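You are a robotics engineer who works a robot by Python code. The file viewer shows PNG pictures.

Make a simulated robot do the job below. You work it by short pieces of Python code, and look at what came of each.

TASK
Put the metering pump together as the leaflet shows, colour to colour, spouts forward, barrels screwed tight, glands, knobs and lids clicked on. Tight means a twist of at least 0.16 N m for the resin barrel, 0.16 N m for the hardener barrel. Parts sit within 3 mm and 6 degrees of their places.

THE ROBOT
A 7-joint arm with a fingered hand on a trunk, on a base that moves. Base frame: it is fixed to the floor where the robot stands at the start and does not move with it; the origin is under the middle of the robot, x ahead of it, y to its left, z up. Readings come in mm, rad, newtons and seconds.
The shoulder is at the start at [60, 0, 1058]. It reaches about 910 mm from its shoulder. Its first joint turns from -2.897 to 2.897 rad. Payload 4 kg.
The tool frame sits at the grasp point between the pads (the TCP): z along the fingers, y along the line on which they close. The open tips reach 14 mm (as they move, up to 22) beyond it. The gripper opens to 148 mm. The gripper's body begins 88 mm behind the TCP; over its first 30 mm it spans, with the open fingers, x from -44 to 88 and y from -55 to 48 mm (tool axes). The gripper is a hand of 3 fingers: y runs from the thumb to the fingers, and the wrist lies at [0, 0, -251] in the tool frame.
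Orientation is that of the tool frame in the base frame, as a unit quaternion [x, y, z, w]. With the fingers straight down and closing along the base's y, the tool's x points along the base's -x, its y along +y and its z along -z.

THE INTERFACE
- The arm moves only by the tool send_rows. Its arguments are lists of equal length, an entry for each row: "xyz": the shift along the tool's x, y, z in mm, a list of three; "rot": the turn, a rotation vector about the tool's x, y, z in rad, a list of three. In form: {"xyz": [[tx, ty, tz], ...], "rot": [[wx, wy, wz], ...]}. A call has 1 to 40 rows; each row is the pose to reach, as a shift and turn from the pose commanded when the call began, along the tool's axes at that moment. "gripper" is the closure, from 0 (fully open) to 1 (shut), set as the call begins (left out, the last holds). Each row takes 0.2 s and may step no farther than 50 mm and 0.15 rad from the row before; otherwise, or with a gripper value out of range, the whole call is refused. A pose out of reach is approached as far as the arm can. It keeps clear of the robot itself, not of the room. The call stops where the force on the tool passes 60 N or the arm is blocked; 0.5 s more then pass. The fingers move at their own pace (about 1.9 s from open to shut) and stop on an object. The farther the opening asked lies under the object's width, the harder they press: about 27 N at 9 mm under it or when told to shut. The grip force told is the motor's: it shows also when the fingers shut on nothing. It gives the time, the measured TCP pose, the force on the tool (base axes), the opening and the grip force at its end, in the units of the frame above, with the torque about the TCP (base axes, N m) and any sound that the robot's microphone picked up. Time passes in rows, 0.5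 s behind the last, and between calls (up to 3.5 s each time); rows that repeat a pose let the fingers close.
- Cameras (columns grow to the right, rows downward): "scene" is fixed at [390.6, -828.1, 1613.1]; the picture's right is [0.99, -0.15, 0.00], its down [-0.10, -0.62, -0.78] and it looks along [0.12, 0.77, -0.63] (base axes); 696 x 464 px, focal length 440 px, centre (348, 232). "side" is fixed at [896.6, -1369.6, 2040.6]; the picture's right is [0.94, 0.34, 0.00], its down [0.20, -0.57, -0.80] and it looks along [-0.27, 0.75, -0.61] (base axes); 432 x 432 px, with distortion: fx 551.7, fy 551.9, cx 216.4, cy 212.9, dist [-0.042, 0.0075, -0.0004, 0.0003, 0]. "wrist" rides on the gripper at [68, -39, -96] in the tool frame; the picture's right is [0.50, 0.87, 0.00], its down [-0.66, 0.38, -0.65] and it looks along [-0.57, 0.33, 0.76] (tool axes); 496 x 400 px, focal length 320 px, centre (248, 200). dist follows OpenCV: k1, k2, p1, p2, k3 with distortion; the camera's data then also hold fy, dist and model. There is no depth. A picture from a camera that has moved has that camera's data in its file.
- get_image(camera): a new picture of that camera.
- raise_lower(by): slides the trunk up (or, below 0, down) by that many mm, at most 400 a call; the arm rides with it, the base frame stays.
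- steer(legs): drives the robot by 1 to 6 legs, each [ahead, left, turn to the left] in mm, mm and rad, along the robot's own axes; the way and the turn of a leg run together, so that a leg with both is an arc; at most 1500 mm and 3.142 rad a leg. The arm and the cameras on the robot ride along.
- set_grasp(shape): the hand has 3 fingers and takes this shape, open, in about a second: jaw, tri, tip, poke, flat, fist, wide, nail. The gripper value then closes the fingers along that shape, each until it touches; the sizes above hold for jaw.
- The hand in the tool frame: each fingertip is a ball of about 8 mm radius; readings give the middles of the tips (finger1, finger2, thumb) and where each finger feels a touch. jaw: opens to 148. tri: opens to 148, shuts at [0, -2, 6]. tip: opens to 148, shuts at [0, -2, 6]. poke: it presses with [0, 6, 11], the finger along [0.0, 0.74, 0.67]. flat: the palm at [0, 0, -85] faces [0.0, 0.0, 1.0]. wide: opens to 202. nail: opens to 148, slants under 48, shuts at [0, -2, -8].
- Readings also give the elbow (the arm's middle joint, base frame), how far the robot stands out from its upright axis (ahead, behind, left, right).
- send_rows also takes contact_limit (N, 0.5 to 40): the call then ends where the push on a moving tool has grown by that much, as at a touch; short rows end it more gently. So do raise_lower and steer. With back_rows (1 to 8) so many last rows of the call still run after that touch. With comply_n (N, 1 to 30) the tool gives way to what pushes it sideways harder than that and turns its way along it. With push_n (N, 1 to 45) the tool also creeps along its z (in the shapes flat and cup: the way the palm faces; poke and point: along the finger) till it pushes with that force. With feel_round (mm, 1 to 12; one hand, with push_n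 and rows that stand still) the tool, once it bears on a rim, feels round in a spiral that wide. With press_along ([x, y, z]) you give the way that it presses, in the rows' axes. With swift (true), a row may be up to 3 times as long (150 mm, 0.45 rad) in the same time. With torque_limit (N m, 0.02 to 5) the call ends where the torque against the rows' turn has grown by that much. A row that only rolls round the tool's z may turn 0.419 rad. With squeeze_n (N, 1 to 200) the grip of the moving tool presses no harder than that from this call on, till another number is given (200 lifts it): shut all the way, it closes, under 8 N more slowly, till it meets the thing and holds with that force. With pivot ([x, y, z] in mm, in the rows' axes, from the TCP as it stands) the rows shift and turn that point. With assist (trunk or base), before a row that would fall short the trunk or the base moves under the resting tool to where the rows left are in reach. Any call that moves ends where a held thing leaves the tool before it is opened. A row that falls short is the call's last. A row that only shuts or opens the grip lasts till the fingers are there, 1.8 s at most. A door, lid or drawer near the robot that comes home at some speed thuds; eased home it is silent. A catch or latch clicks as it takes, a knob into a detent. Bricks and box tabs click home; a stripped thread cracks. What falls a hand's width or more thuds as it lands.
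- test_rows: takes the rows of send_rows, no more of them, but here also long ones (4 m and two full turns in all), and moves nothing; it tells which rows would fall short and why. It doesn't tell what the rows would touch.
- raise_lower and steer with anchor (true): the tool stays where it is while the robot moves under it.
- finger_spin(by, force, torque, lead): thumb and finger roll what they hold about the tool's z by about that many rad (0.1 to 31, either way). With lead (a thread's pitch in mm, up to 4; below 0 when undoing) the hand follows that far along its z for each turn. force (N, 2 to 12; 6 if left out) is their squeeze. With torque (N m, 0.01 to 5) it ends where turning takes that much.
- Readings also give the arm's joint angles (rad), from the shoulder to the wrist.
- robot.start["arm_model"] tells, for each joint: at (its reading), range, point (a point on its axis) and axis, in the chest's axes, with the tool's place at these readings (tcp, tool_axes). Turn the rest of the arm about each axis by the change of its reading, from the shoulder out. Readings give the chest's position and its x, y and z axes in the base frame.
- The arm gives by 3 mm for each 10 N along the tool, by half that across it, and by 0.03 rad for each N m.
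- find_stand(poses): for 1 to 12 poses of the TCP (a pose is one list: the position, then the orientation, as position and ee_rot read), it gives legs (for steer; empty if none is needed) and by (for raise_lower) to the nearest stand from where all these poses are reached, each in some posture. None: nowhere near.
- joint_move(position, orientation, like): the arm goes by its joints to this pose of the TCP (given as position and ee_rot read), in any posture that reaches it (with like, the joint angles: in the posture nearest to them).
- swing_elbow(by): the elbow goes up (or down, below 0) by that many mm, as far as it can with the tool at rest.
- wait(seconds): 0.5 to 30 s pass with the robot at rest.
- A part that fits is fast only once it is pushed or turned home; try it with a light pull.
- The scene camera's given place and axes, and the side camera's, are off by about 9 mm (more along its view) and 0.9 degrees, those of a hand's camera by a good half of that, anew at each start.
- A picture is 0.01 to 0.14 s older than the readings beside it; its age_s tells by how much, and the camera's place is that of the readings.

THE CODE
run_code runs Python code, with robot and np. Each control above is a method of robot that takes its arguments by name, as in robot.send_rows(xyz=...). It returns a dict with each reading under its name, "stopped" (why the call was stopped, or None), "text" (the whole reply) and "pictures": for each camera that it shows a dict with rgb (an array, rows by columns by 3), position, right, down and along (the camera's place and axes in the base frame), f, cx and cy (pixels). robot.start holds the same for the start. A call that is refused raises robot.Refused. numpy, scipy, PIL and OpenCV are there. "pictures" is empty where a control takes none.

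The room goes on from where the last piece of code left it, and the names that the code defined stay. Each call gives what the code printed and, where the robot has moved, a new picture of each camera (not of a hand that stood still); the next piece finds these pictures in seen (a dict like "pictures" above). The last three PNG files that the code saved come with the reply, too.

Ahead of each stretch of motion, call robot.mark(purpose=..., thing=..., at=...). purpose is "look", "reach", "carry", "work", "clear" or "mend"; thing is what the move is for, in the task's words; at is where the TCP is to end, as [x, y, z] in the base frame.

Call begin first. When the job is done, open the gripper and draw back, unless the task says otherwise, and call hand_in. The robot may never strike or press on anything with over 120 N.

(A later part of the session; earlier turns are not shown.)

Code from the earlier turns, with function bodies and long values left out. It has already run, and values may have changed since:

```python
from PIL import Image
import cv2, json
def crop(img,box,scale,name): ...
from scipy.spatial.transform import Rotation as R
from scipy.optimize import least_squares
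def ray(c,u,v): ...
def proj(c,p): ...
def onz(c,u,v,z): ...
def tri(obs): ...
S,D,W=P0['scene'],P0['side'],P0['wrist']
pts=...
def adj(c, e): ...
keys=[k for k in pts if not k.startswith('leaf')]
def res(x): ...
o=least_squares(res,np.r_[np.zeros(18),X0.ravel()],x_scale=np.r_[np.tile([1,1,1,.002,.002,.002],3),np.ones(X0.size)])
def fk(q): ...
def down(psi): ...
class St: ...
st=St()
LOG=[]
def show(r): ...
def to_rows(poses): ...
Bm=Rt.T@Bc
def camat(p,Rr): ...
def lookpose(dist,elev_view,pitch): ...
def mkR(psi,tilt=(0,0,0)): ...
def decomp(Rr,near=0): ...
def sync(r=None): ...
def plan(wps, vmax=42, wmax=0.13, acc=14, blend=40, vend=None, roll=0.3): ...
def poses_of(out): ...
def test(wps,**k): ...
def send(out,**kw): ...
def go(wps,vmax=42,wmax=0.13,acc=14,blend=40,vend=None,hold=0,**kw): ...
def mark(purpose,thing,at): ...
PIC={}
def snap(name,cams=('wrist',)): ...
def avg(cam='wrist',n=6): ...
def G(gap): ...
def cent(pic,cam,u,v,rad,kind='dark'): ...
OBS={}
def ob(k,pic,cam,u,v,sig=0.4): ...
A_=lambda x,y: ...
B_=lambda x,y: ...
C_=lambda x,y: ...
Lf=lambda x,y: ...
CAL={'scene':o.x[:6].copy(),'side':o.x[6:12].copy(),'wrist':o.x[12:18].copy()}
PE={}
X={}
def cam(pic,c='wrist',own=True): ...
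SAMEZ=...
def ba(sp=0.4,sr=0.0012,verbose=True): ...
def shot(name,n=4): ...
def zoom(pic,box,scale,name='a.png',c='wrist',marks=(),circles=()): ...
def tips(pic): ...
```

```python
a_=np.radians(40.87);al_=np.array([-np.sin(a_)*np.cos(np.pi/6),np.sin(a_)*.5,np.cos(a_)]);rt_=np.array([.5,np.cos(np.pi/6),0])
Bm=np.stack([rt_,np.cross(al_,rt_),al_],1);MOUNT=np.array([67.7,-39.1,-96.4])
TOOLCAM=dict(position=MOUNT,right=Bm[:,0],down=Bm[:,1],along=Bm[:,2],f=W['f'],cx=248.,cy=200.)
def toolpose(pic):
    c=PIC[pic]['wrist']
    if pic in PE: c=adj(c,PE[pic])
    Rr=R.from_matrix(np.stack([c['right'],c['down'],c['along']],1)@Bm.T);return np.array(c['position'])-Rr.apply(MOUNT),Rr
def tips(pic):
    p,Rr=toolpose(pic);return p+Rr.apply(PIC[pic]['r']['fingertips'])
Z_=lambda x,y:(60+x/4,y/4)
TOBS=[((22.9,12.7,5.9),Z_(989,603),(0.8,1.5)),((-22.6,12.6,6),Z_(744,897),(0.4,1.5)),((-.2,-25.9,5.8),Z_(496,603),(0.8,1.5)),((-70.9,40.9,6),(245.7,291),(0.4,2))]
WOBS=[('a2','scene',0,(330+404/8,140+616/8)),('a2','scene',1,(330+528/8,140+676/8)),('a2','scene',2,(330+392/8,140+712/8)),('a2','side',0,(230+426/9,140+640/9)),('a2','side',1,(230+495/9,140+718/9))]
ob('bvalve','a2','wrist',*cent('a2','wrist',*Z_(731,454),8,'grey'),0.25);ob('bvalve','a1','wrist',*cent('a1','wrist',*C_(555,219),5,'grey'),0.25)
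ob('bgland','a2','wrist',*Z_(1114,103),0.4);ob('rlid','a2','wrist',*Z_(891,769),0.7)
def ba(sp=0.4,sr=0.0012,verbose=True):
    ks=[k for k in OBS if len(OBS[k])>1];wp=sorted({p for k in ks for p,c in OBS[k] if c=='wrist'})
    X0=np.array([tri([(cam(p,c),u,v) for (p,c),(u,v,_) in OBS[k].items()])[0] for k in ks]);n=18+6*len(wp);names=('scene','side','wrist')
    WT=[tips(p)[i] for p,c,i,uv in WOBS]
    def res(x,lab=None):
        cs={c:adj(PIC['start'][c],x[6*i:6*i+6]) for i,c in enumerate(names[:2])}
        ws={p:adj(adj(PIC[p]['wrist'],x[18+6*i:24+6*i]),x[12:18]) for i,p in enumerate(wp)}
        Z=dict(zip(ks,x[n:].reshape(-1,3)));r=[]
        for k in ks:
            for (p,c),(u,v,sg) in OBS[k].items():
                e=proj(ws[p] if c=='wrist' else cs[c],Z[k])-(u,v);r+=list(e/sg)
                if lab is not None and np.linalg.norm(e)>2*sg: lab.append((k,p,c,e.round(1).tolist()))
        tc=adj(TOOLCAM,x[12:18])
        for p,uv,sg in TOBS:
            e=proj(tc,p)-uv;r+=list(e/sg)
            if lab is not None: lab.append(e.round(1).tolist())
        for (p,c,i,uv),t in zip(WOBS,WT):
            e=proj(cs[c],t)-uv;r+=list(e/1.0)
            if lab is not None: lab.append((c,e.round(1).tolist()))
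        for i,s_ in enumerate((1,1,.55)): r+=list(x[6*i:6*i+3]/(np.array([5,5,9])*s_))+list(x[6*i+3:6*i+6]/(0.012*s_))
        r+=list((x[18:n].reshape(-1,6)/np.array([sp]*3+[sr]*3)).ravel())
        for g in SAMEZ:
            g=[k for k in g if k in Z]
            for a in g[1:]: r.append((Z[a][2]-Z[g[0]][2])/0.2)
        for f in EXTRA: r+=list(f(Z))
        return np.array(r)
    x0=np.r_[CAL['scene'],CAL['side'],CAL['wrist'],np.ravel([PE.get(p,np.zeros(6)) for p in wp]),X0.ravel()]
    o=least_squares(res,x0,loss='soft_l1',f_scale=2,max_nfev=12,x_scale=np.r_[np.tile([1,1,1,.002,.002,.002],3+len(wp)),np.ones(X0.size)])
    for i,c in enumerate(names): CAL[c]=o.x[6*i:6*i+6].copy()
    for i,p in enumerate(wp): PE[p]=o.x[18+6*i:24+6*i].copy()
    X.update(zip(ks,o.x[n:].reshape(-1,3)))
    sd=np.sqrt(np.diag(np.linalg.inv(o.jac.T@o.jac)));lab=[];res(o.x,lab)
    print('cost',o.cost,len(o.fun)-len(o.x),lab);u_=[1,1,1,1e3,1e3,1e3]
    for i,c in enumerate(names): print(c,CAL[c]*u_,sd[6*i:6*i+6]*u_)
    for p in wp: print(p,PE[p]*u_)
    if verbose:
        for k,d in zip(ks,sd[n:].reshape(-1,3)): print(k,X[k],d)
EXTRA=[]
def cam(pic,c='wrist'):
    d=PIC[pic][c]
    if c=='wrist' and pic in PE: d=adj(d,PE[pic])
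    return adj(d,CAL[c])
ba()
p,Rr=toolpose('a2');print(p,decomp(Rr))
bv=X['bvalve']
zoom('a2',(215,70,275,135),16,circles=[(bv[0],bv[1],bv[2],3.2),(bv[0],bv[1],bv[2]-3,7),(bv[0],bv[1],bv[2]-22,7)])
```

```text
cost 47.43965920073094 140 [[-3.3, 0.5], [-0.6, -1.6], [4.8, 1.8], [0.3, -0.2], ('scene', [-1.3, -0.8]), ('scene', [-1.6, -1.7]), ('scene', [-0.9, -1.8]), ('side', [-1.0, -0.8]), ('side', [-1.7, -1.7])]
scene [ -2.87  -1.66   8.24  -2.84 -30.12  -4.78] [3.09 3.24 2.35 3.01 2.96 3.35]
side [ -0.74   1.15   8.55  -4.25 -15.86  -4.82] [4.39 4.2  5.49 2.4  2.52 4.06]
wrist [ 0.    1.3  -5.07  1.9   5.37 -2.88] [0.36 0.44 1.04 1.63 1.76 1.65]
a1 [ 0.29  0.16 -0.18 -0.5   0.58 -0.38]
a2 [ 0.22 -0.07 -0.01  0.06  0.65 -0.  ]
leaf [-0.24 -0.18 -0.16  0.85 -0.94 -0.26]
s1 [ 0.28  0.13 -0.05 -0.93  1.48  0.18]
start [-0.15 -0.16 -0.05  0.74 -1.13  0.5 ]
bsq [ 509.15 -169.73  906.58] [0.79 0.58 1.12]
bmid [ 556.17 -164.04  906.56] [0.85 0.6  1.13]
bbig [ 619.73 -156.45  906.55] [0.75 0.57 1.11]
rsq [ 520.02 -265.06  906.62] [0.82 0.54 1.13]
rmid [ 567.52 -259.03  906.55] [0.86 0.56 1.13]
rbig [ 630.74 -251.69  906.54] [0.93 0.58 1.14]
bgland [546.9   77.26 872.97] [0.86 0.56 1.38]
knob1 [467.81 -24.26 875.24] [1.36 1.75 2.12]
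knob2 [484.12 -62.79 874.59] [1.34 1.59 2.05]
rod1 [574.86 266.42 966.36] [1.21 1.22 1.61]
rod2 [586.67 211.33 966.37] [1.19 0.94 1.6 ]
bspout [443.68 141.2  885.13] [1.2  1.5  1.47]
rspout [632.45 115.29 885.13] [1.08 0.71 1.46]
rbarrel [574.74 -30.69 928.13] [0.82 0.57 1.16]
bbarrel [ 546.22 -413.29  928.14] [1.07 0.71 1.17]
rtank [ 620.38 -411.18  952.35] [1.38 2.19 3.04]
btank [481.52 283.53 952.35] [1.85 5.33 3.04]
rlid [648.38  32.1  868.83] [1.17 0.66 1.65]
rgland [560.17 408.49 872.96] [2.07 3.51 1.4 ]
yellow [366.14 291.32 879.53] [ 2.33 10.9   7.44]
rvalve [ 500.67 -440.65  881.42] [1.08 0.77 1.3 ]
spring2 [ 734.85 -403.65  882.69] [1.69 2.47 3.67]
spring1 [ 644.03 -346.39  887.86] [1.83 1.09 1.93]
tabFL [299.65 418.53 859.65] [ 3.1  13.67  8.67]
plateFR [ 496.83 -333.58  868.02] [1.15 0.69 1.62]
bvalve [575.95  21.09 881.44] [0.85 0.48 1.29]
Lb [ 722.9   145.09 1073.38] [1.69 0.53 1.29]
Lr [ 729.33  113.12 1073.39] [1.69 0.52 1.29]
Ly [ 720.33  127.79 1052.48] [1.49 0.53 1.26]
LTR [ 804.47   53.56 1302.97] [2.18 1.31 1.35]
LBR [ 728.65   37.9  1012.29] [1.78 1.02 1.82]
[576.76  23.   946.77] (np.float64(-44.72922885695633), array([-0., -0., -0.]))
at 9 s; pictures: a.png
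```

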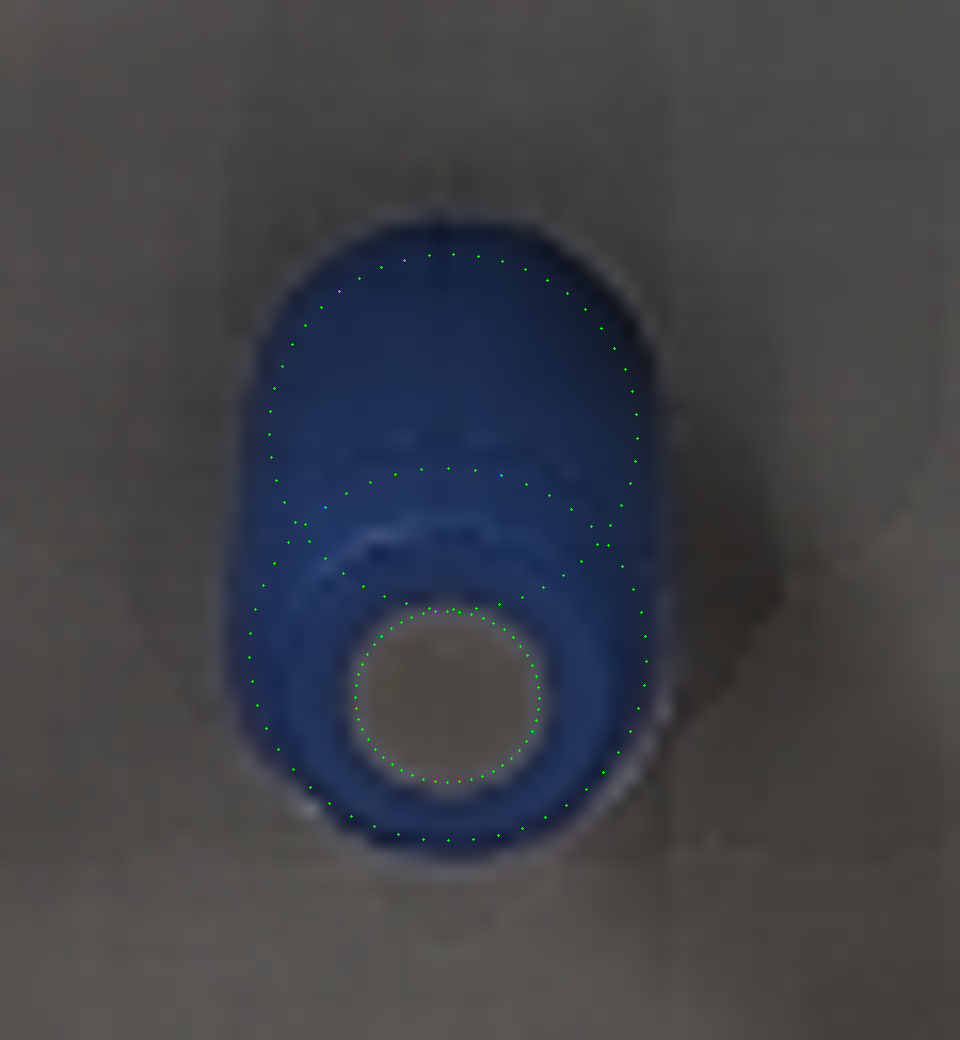

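```python
from scipy.ndimage import map_coordinates, gaussian_filter
def circ(x,y,z,r,t): return np.c_[x+r*np.cos(t),y+r*np.sin(t),np.full(len(t),z)]
def arcs(c,x,y,part,n=48):
    a0=np.arctan2(c['position'][1]-y,c['position'][0]-x)
    if part=='all': return np.linspace(0,2*np.pi,n,endpoint=False)
    if isinstance(part,str): part={'near':(-75,75),'far':(105,255)}[part]
    return a0+np.radians(np.linspace(part[0],part[1],max(int(n*(part[1]-part[0])/360),5)))
def efit(views,model,p0,free,win=(3,2,1.5,1.2),prior=None,thr=6,draw=None,scale=8,name='a.png',quiet=False):
    # model(p)-> list of (x,y,z,r,part[,views]); snaps the projected circles to picture edges
    p=dict(p0);views=[(v,'wrist') if isinstance(v,str) else v for v in views]
    ims=[PIC[a][b]['rgb'].astype(float) for a,b in views];cs=[cam(a,b) for a,b in views]
    for w in win:
        data=[]
        for vi,(im,c) in enumerate(zip(ims,cs)):
            for j,m in enumerate(model(p)):
                if len(m)>5 and views[vi][0] not in m[5]: continue
                x,y,z,r,part=m[:5];t=arcs(c,x,y,part);U=proj(c,circ(x,y,z,r,t));T=proj(c,circ(x,y,z,r,t+1e-3))-U
                N=np.c_[T[:,1],-T[:,0]];N/=np.linalg.norm(N,axis=1)[:,None];ss=np.arange(-w,w+.01,.1)
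                def smp(d):
                    Q=U[:,None]+N[:,None]*(ss+d)[None,:,None]-.5
                    return np.stack([map_coordinates(im[...,k],[Q[...,1],Q[...,0]],order=1,mode='nearest') for k in range(3)],-1)
                g=np.linalg.norm(smp(.6)-smp(-.6),axis=-1);i=g.argmax(1);gm=g.max(1)
                ww=np.clip(g-.7*gm[:,None],0,None)*(np.abs(ss[None]-ss[i][:,None])<1.01);off=(ww*ss).sum(1)/(ww.sum(1)+1e-9)
                ok=(gm>thr)&(i>0)&(i<len(ss)-1)&(U>1).all(1)&(U[:,0]<im.shape[1]-1)&(U[:,1]<im.shape[0]-1)
                data.append((c,j,t[ok],(U+N*off[:,None])[ok],N[ok],vi))
        def res(x):
            q=dict(p);q.update(zip(free,x));M=model(q)
            r=[((proj(c,circ(*M[j][:4],t))-E)*N).sum(1) for c,j,t,E,N,_ in data if len(t)]
            r.append(np.array([(q[k]-p0[k])/(prior or {}).get(k,10.) for k in free]))
            return np.concatenate(r)
        o=least_squares(res,[p[k] for k in free],loss='cauchy',f_scale=0.35);p.update(zip(free,map(float,o.x)))
    if not quiet: print({k:round(p[k],2) for k in free},'n',len(o.fun),'med',np.median(np.abs(o.fun)).round(2))
    if draw is not False:
        tiles=[]
        for vi,((a,b),c) in enumerate(zip(views,cs)):
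            U=np.concatenate([proj(c,circ(*m[:4],arcs(c,m[0],m[1],m[4]))) for m in model(p) if len(m)<6 or a in m[5]]);lo=np.floor(U.min(0)-8).astype(int);hi=np.ceil(U.max(0)+8).astype(int)
            sc=min(600/(hi-lo).max(),14);im=Image.fromarray(PIC[a][b]['rgb']).crop((*lo,*hi));im=np.array(im.resize((int(im.width*sc),int(im.height*sc)),Image.BICUBIC))
            for u in (U-lo)*sc: cv2.circle(im,(int(u[0]),int(u[1])),1,(0,255,0),-1)
            tiles.append(np.pad(im,((0,600-im.shape[0]),(0,4),(0,0))))
        Image.fromarray(np.concatenate(tiles,1)).save(name)
    return p
mv=lambda p:[(p['x'],p['y'],p['z'],p['rd'],'all'),(p['x'],p['y'],p['z']-p['c'],p['r'],(80,280)),(p['x'],p['y'],p['z']-p['h'],p['r'],'near')]
pv=efit(['a2','a1'],mv,dict(x=bv[0],y=bv[1],z=bv[2],rd=3.4,r=7.8,c=3,h=23.5),['x','y','z','rd','r','c','h'],win=(1.5,1.2,1.2))
ring=lambda p:[(p['x'],p['y'],p['z']+p['h'],p['ri'],'all'),(p['x'],p['y'],p['z']+p['h'],p['ro'],'far'),(p['x'],p['y'],p['z'],p['ro'],'near'),(p['x'],p['y'],p['z'],p['ri'],(130,230))]
for k,n_ in(('rmid','b.png'),('bbig','c.png')):
    x,y,z=X[k]
    efit(['s1','start']+(['a1'] if k=='bbig' else []),ring,dict(x=x,y=y,z=z,h=8,ri=16.5 if 'mid' in k else 27.5,ro=20.5 if 'mid' in k else 31.5),['h','ri','ro'],win=(1.5,1.2,1.2),name=n_)
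```

```text
{'x': 575.8, 'y': 21.17, 'z': 881.91, 'rd': 3.54, 'r': 7.89, 'c': 3.77, 'h': 23.32} n 192 med 0.12
{'h': 8.11, 'ri': 16.2, 'ro': 20.79} n 190 med 0.12
{'h': 8.71, 'ri': 27.18, 'ro': 31.63} n 218 med 0.14
at 9 s; pictures: a.png, b.png, c.png
```

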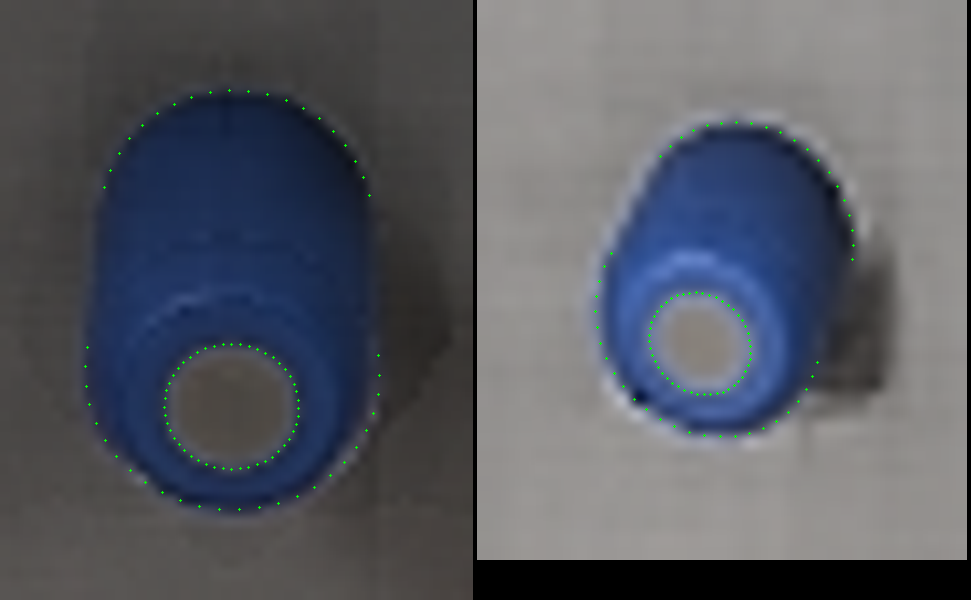

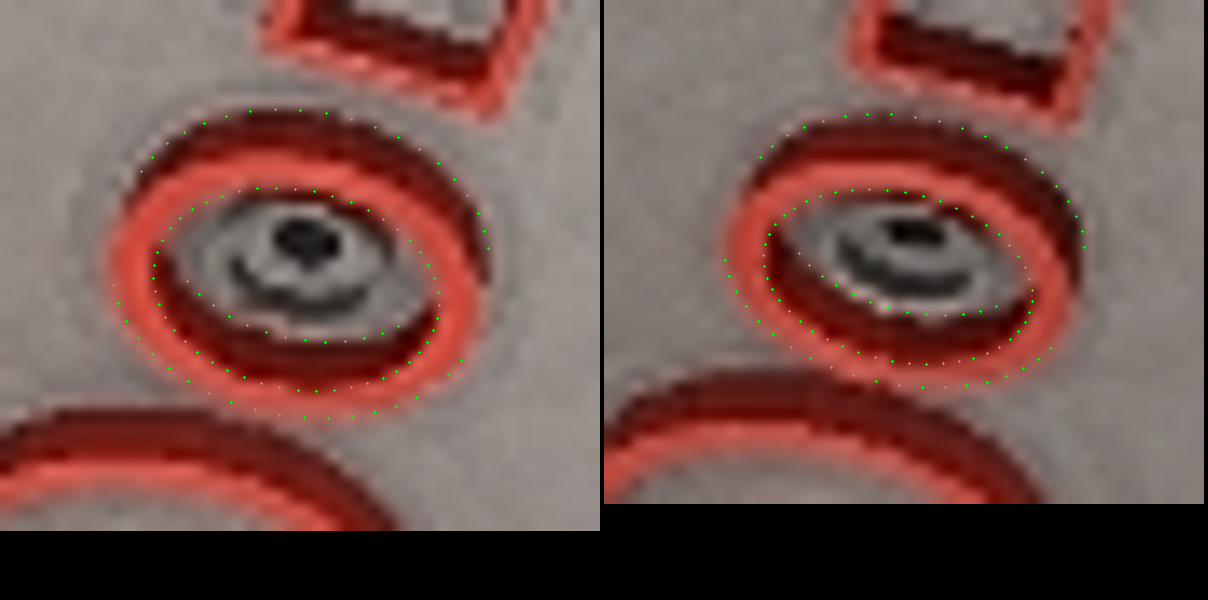

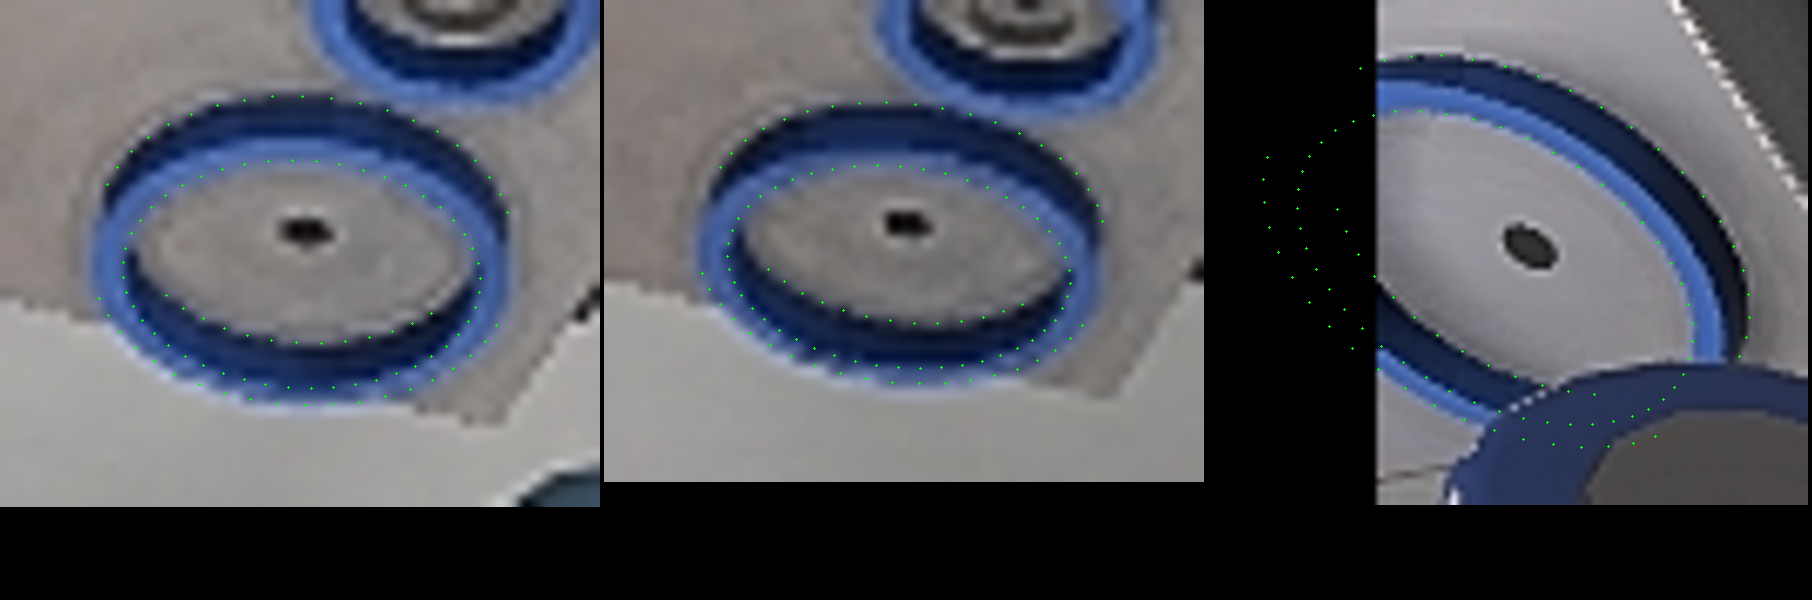

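```python
def rebase(pic):
    p,Rr=toolpose(pic);st.p=p.copy();st.R=Rr;st.psi,st.tilt=decomp(Rr,st.psi)
def grip(g,n=1,**kw):
    r=robot.send_rows(xyz=[[0,0,0]]*n,rot=[[0,0,0]]*n,gripper=g,**kw);st.last=r;LOG.append(r);show(r);return r
def tipcircle(r=None):
    T=np.array((r or st.last)['fingertips']);A=2*(T[1:,:2]-T[0,:2]);b=(T[1:,:2]**2).sum(1)-(T[0,:2]**2).sum()
    c=np.linalg.solve(A,b);return c,np.linalg.norm(T[0,:2]-c)-8
rebase('a2')
mark('reach','blue valve',[575.8,21.2,881])
r=go([([575.8,21.2,881],-45,(0,0,0))],vmax=20,acc=8,vend=4,gripper=G(30))
shot('a3')
print(toolpose('a3')[0])
p3=efit(['a3'],mv,pv,['x','y'],win=(4,2,1.2),name='b.png')
p3=efit(['a3','a2','a1'],mv,pv,['x','y','z','r','h','c','rd'],win=(2,1.2),name='b.png')
zoom('a3',(130,90,370,270),5,marks=tips('a3'))
```

```text
t 10.7 stop None pos [575.6, 22.0, 880.1] F [-0.2, 0.8, -0.1] T [-0.02, 0.02, 0.02] gap 28.8 ff 0.1
   q [0.291, 0.524, 0.52, 1.916, -0.36, 0.794, -0.354] tips [[20.5, 10.9, 5.3], [-19.5, 11.8, 5.9], [0.1, -22.6, 6.4]]
    {"joints allow a turn about the tool's z of": [4.538, -3.142]}
[577.67  22.45 880.94]
{'x': 577.19, 'y': 20.58} n 89 med 0.19
{'x': 575.48, 'y': 21.28, 'z': 882.71, 'r': 7.87, 'h': 23.23, 'c': 3.74, 'rd': 3.52} n 242 med 0.15
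at 11 s; pictures: scene, wrist, side, b.png, a.png
```

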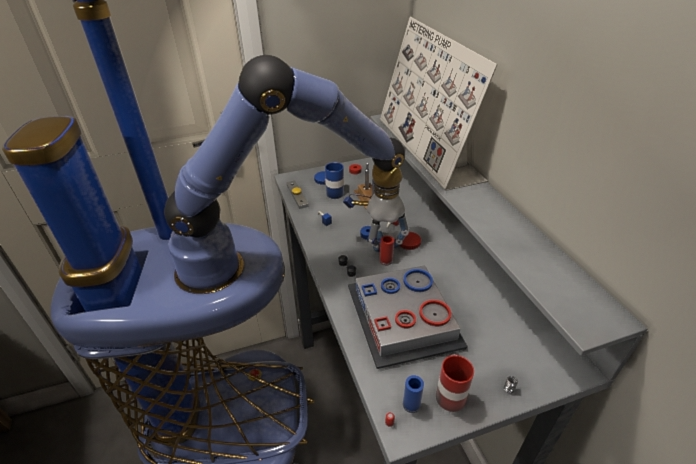

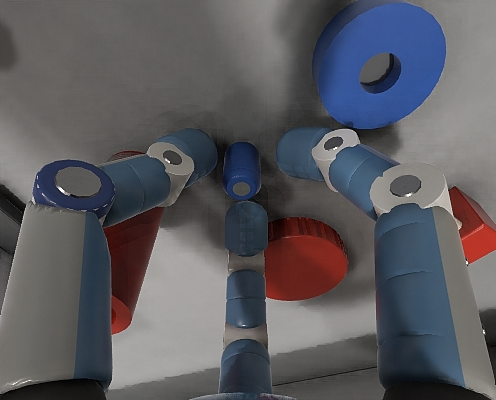

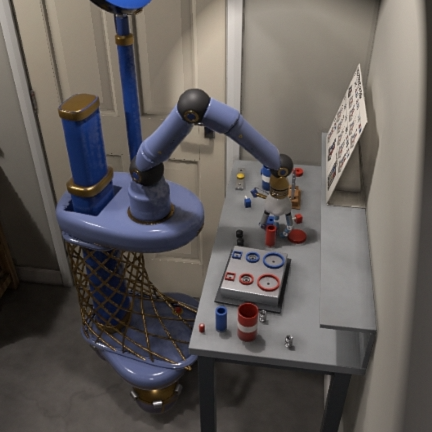

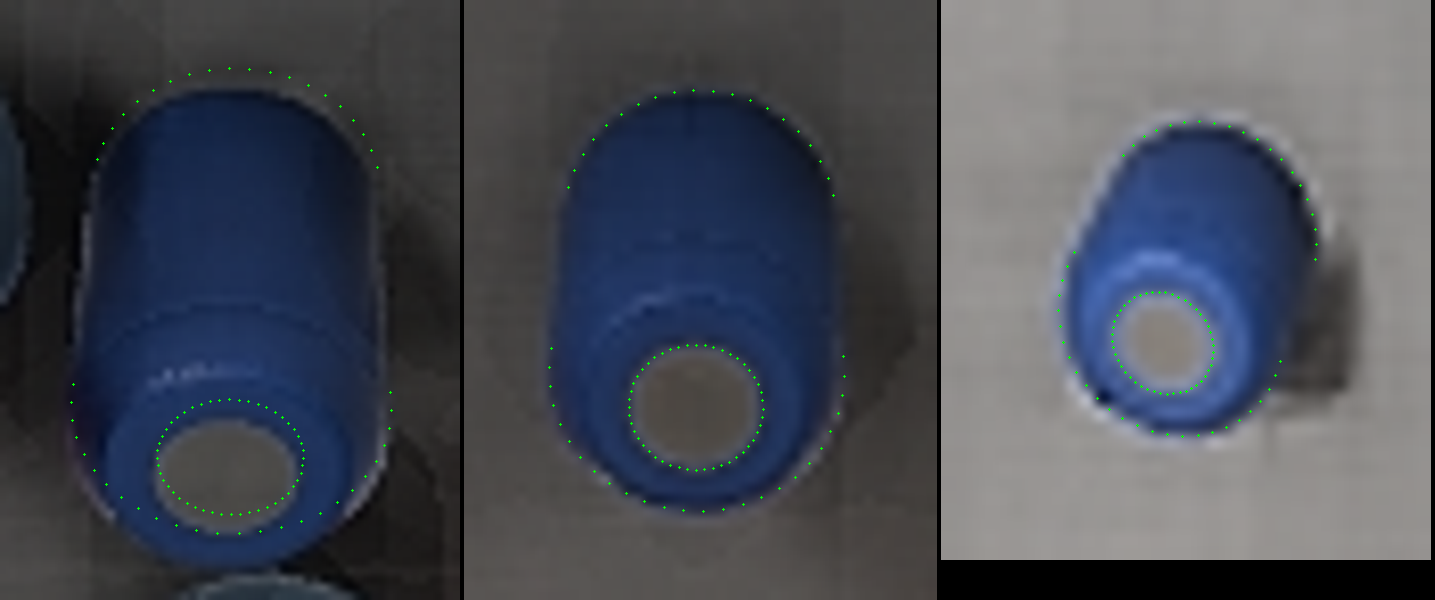

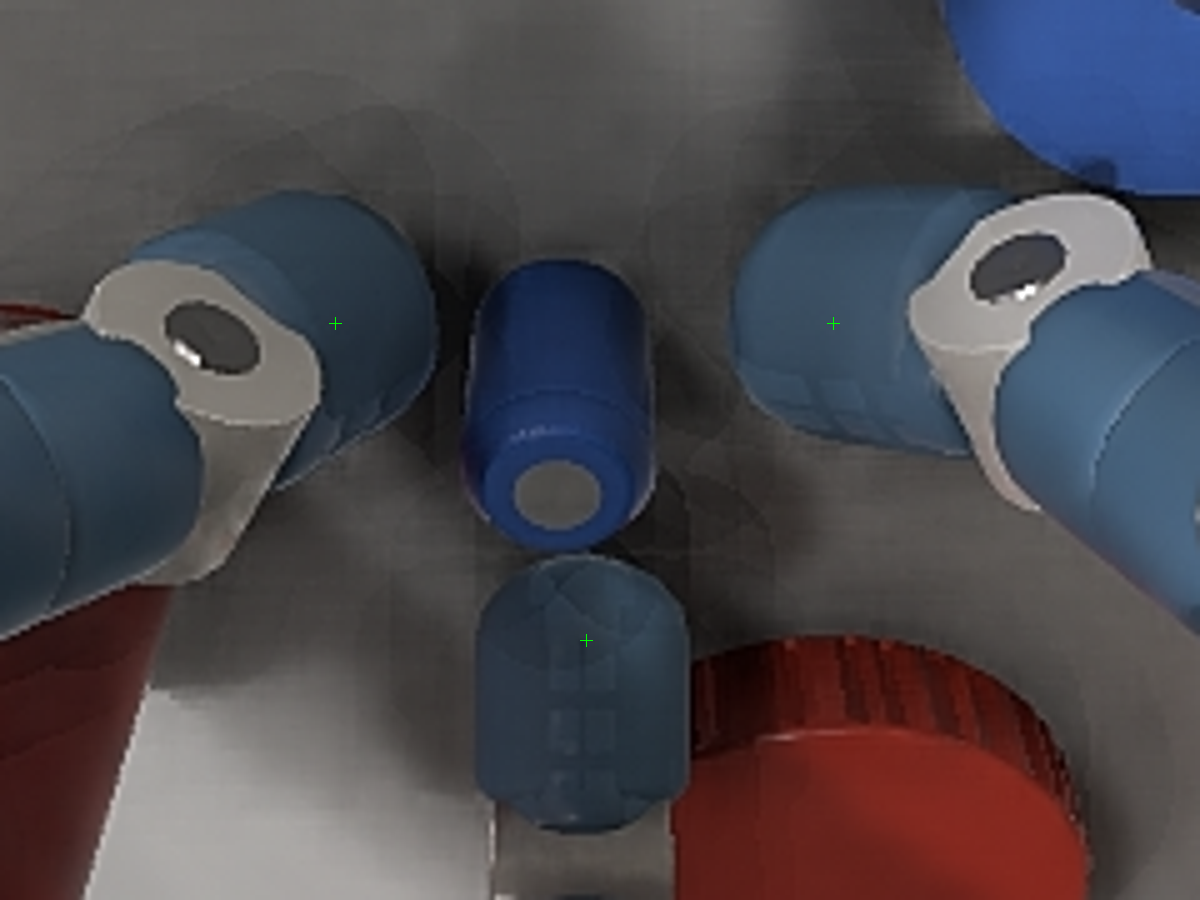

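```python
rebase('a3')
tgt=np.array([577.2,20.6,881.0])
r=send(np.array([np.r_[tgt,-45,0,0,0]]*4),gripper=1.0,squeeze_n=6)
print(r['text']);print(tipcircle())
shot('a4');tp,Rr=toolpose('a4');print(tp)
p4=efit(['a4'],mv,dict(pv,x=tp[0],y=tp[1]),['x','y'],win=(4,2,1.2),name='b.png')
print('in tool',Rr.inv().apply(np.array([p4['x'],p4['y'],p4['z']])-tp))
zoom('a4',(130,90,370,270),5,marks=tips('a4'))
```

```text
t 12.0 stop None pos [574.0, 20.7, 880.2] F [0.2, -0.1, -0.3] T [0.0, -0.01, 0.04] gap 10.4 ff 4.5
   q [0.307, 0.52, 0.527, 1.925, -0.353, 0.785, -0.374] tips [[12.2, 8.0, 6.4], [-11.7, 5.2, 5.3], [-0.6, -13.9, 5.3]]
    {'mean force': [-0.26, 0.27, 0.13], 'touch': [[8.1, 4.0, 6.4], [-4.5, 2.1, 6.1], [1.3, -9.6, 6.2]], "joints allow a turn about the tool's z of": [4.538, -3.142]}
time_s: 12.0
position: [574.0, 20.7, 880.2]
ee_rot: [0.382, 0.924, 0.003, 0.0]
ft_force: [0.2, -0.1, -0.3]
mean force: [-0.26, 0.27, 0.13]
torque: [0.0, -0.01, 0.04]
finger_gap: 10.4
finger_force: 4.5
shape: jaw
fingertips: [[12.2, 8.0, 6.4], [-11.7, 5.2, 5.3], [-0.6, -13.9, 5.3]]
touch: [[8.1, 4.0, 6.4], [-4.5, 2.1, 6.1], [1.3, -9.6, 6.2]]
joint angles: [0.307, 0.52, 0.527, 1.925, -0.353, 0.785, -0.374]
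elbow: [338.6, -75.8, 1334.6]
joints allow a turn about the tool's z of: [4.538, -3.142]
trunk travel left (down, up): [-493.0, 97.0]
robot x, y, heading: [82.6, -33.1, -0.003]
stands out: [545.0, 334.0, 320.0, 294.0]
chest position: [87.6, -31.2, 1057.6]
chest axes: [[1.0, -0.0001, -0.0001], [0.0001, 1.0, -0.0001], [0.0001, 0.0001, 1.0]]
(array([ 1.04, -0.17]), np.float64(5.828251652560876))
[575.7   21.26 880.36]
{'x': 577.04, 'y': 21.06} n 85 med 0.18
in tool [-1.09  0.81 -1.54]
at 12 s; pictures: scene, wrist, side, b.png, a.png
```

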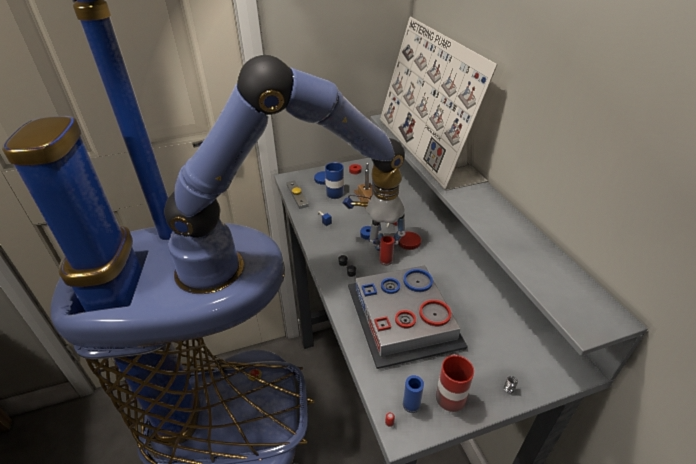

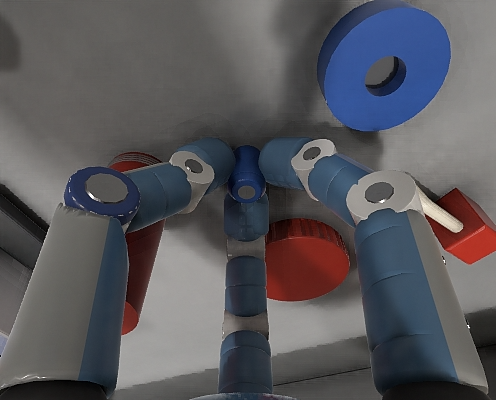

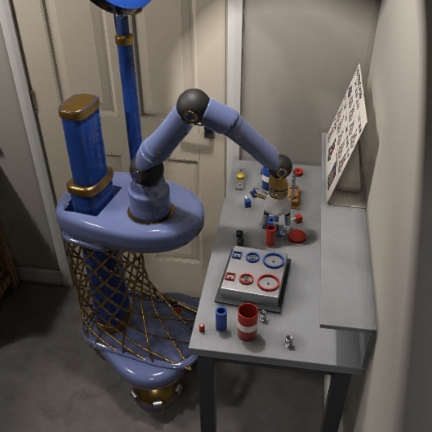

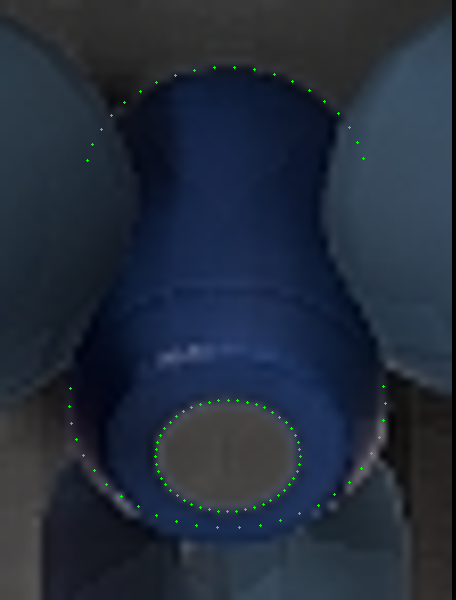

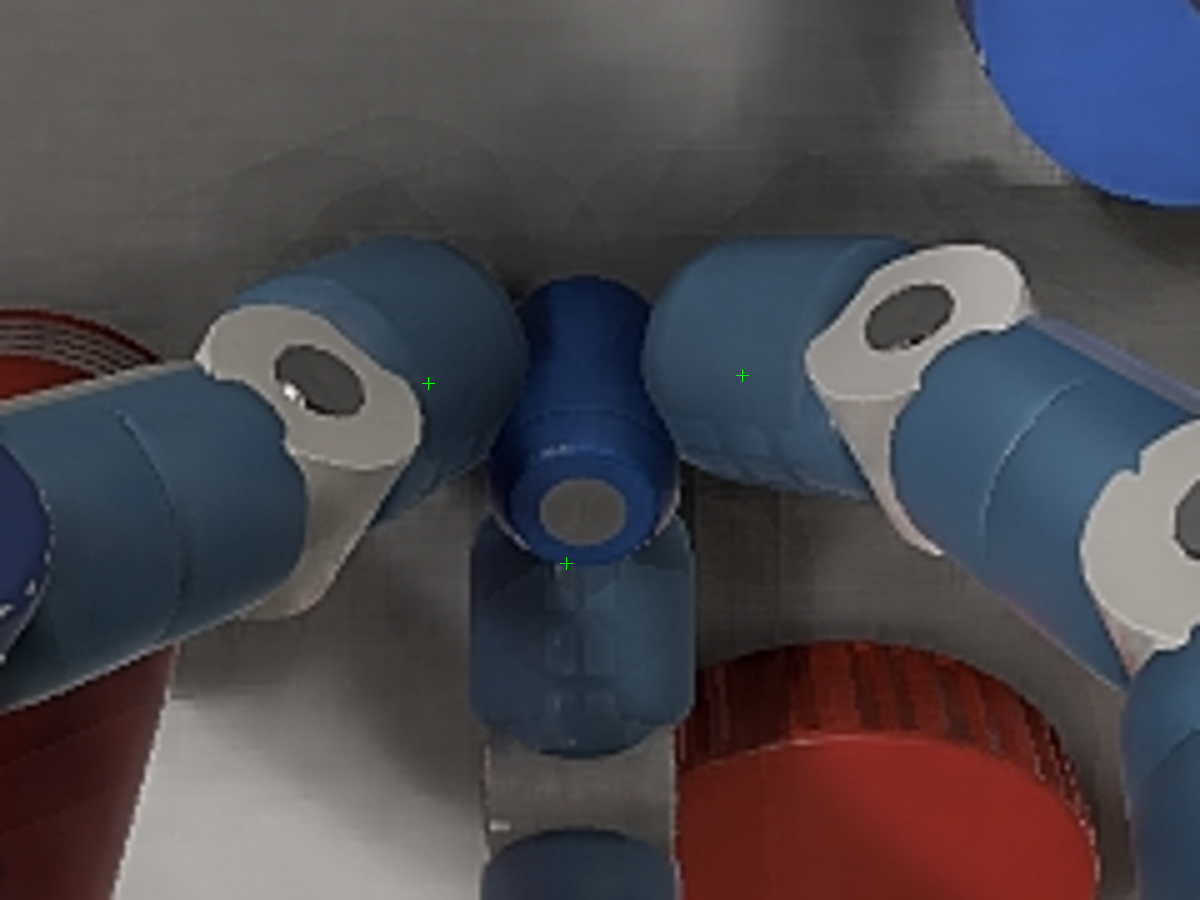

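```python
def handtiles(pics,c,name,sc=8,half=(32,42)):
    T=[]
    for pic in pics:
        p,Rr=toolpose(pic);p=(p+np.array(PIC[pic]['r']['position']))/2;cm=cam(pic,c);u=proj(cm,p+Rr.apply([0,0,-170]));lo=np.round(u-half).astype(int);hi=lo+2*np.array(half)
        im=Image.fromarray(PIC[pic][c]['rgb']).crop((*lo,*hi));im=np.array(im.resize((im.width*sc,im.height*sc),Image.BICUBIC));im=(255*(im/255.)**.7).astype(np.uint8)
        t=np.linspace(0,2*np.pi,60)
        for z,rr in((-160,35),):
            for u in (proj(cm,p+Rr.apply(circ(0,0,z,rr,t)))-lo)*sc: cv2.circle(im,(int(u[0]),int(u[1])),1,(0,255,0),-1)
        wc=p+Rr.apply([0,0,-251]);u=(proj(cm,wc)-lo)*sc;d=(wc-cm['position'])@cm['along']
        for a in t: cv2.circle(im,(int(u[0]+sc*cm['f']*42/d*np.cos(a)),int(u[1]+sc*cm['f']*42/d*np.sin(a))),1,(255,0,255),-1)
        T.append(im)
    Image.fromarray(np.concatenate(T,1)).save(name)
handtiles(['a1','a2','a4'],'scene','a.png')
handtiles(['a1','a2','a4'],'side','b.png',sc=10,half=(24,32))
handtiles(['start','s1'],'scene','c.png',sc=5,half=(60,80))
```

```text
at 12 s; pictures: a.png, b.png, c.png
```

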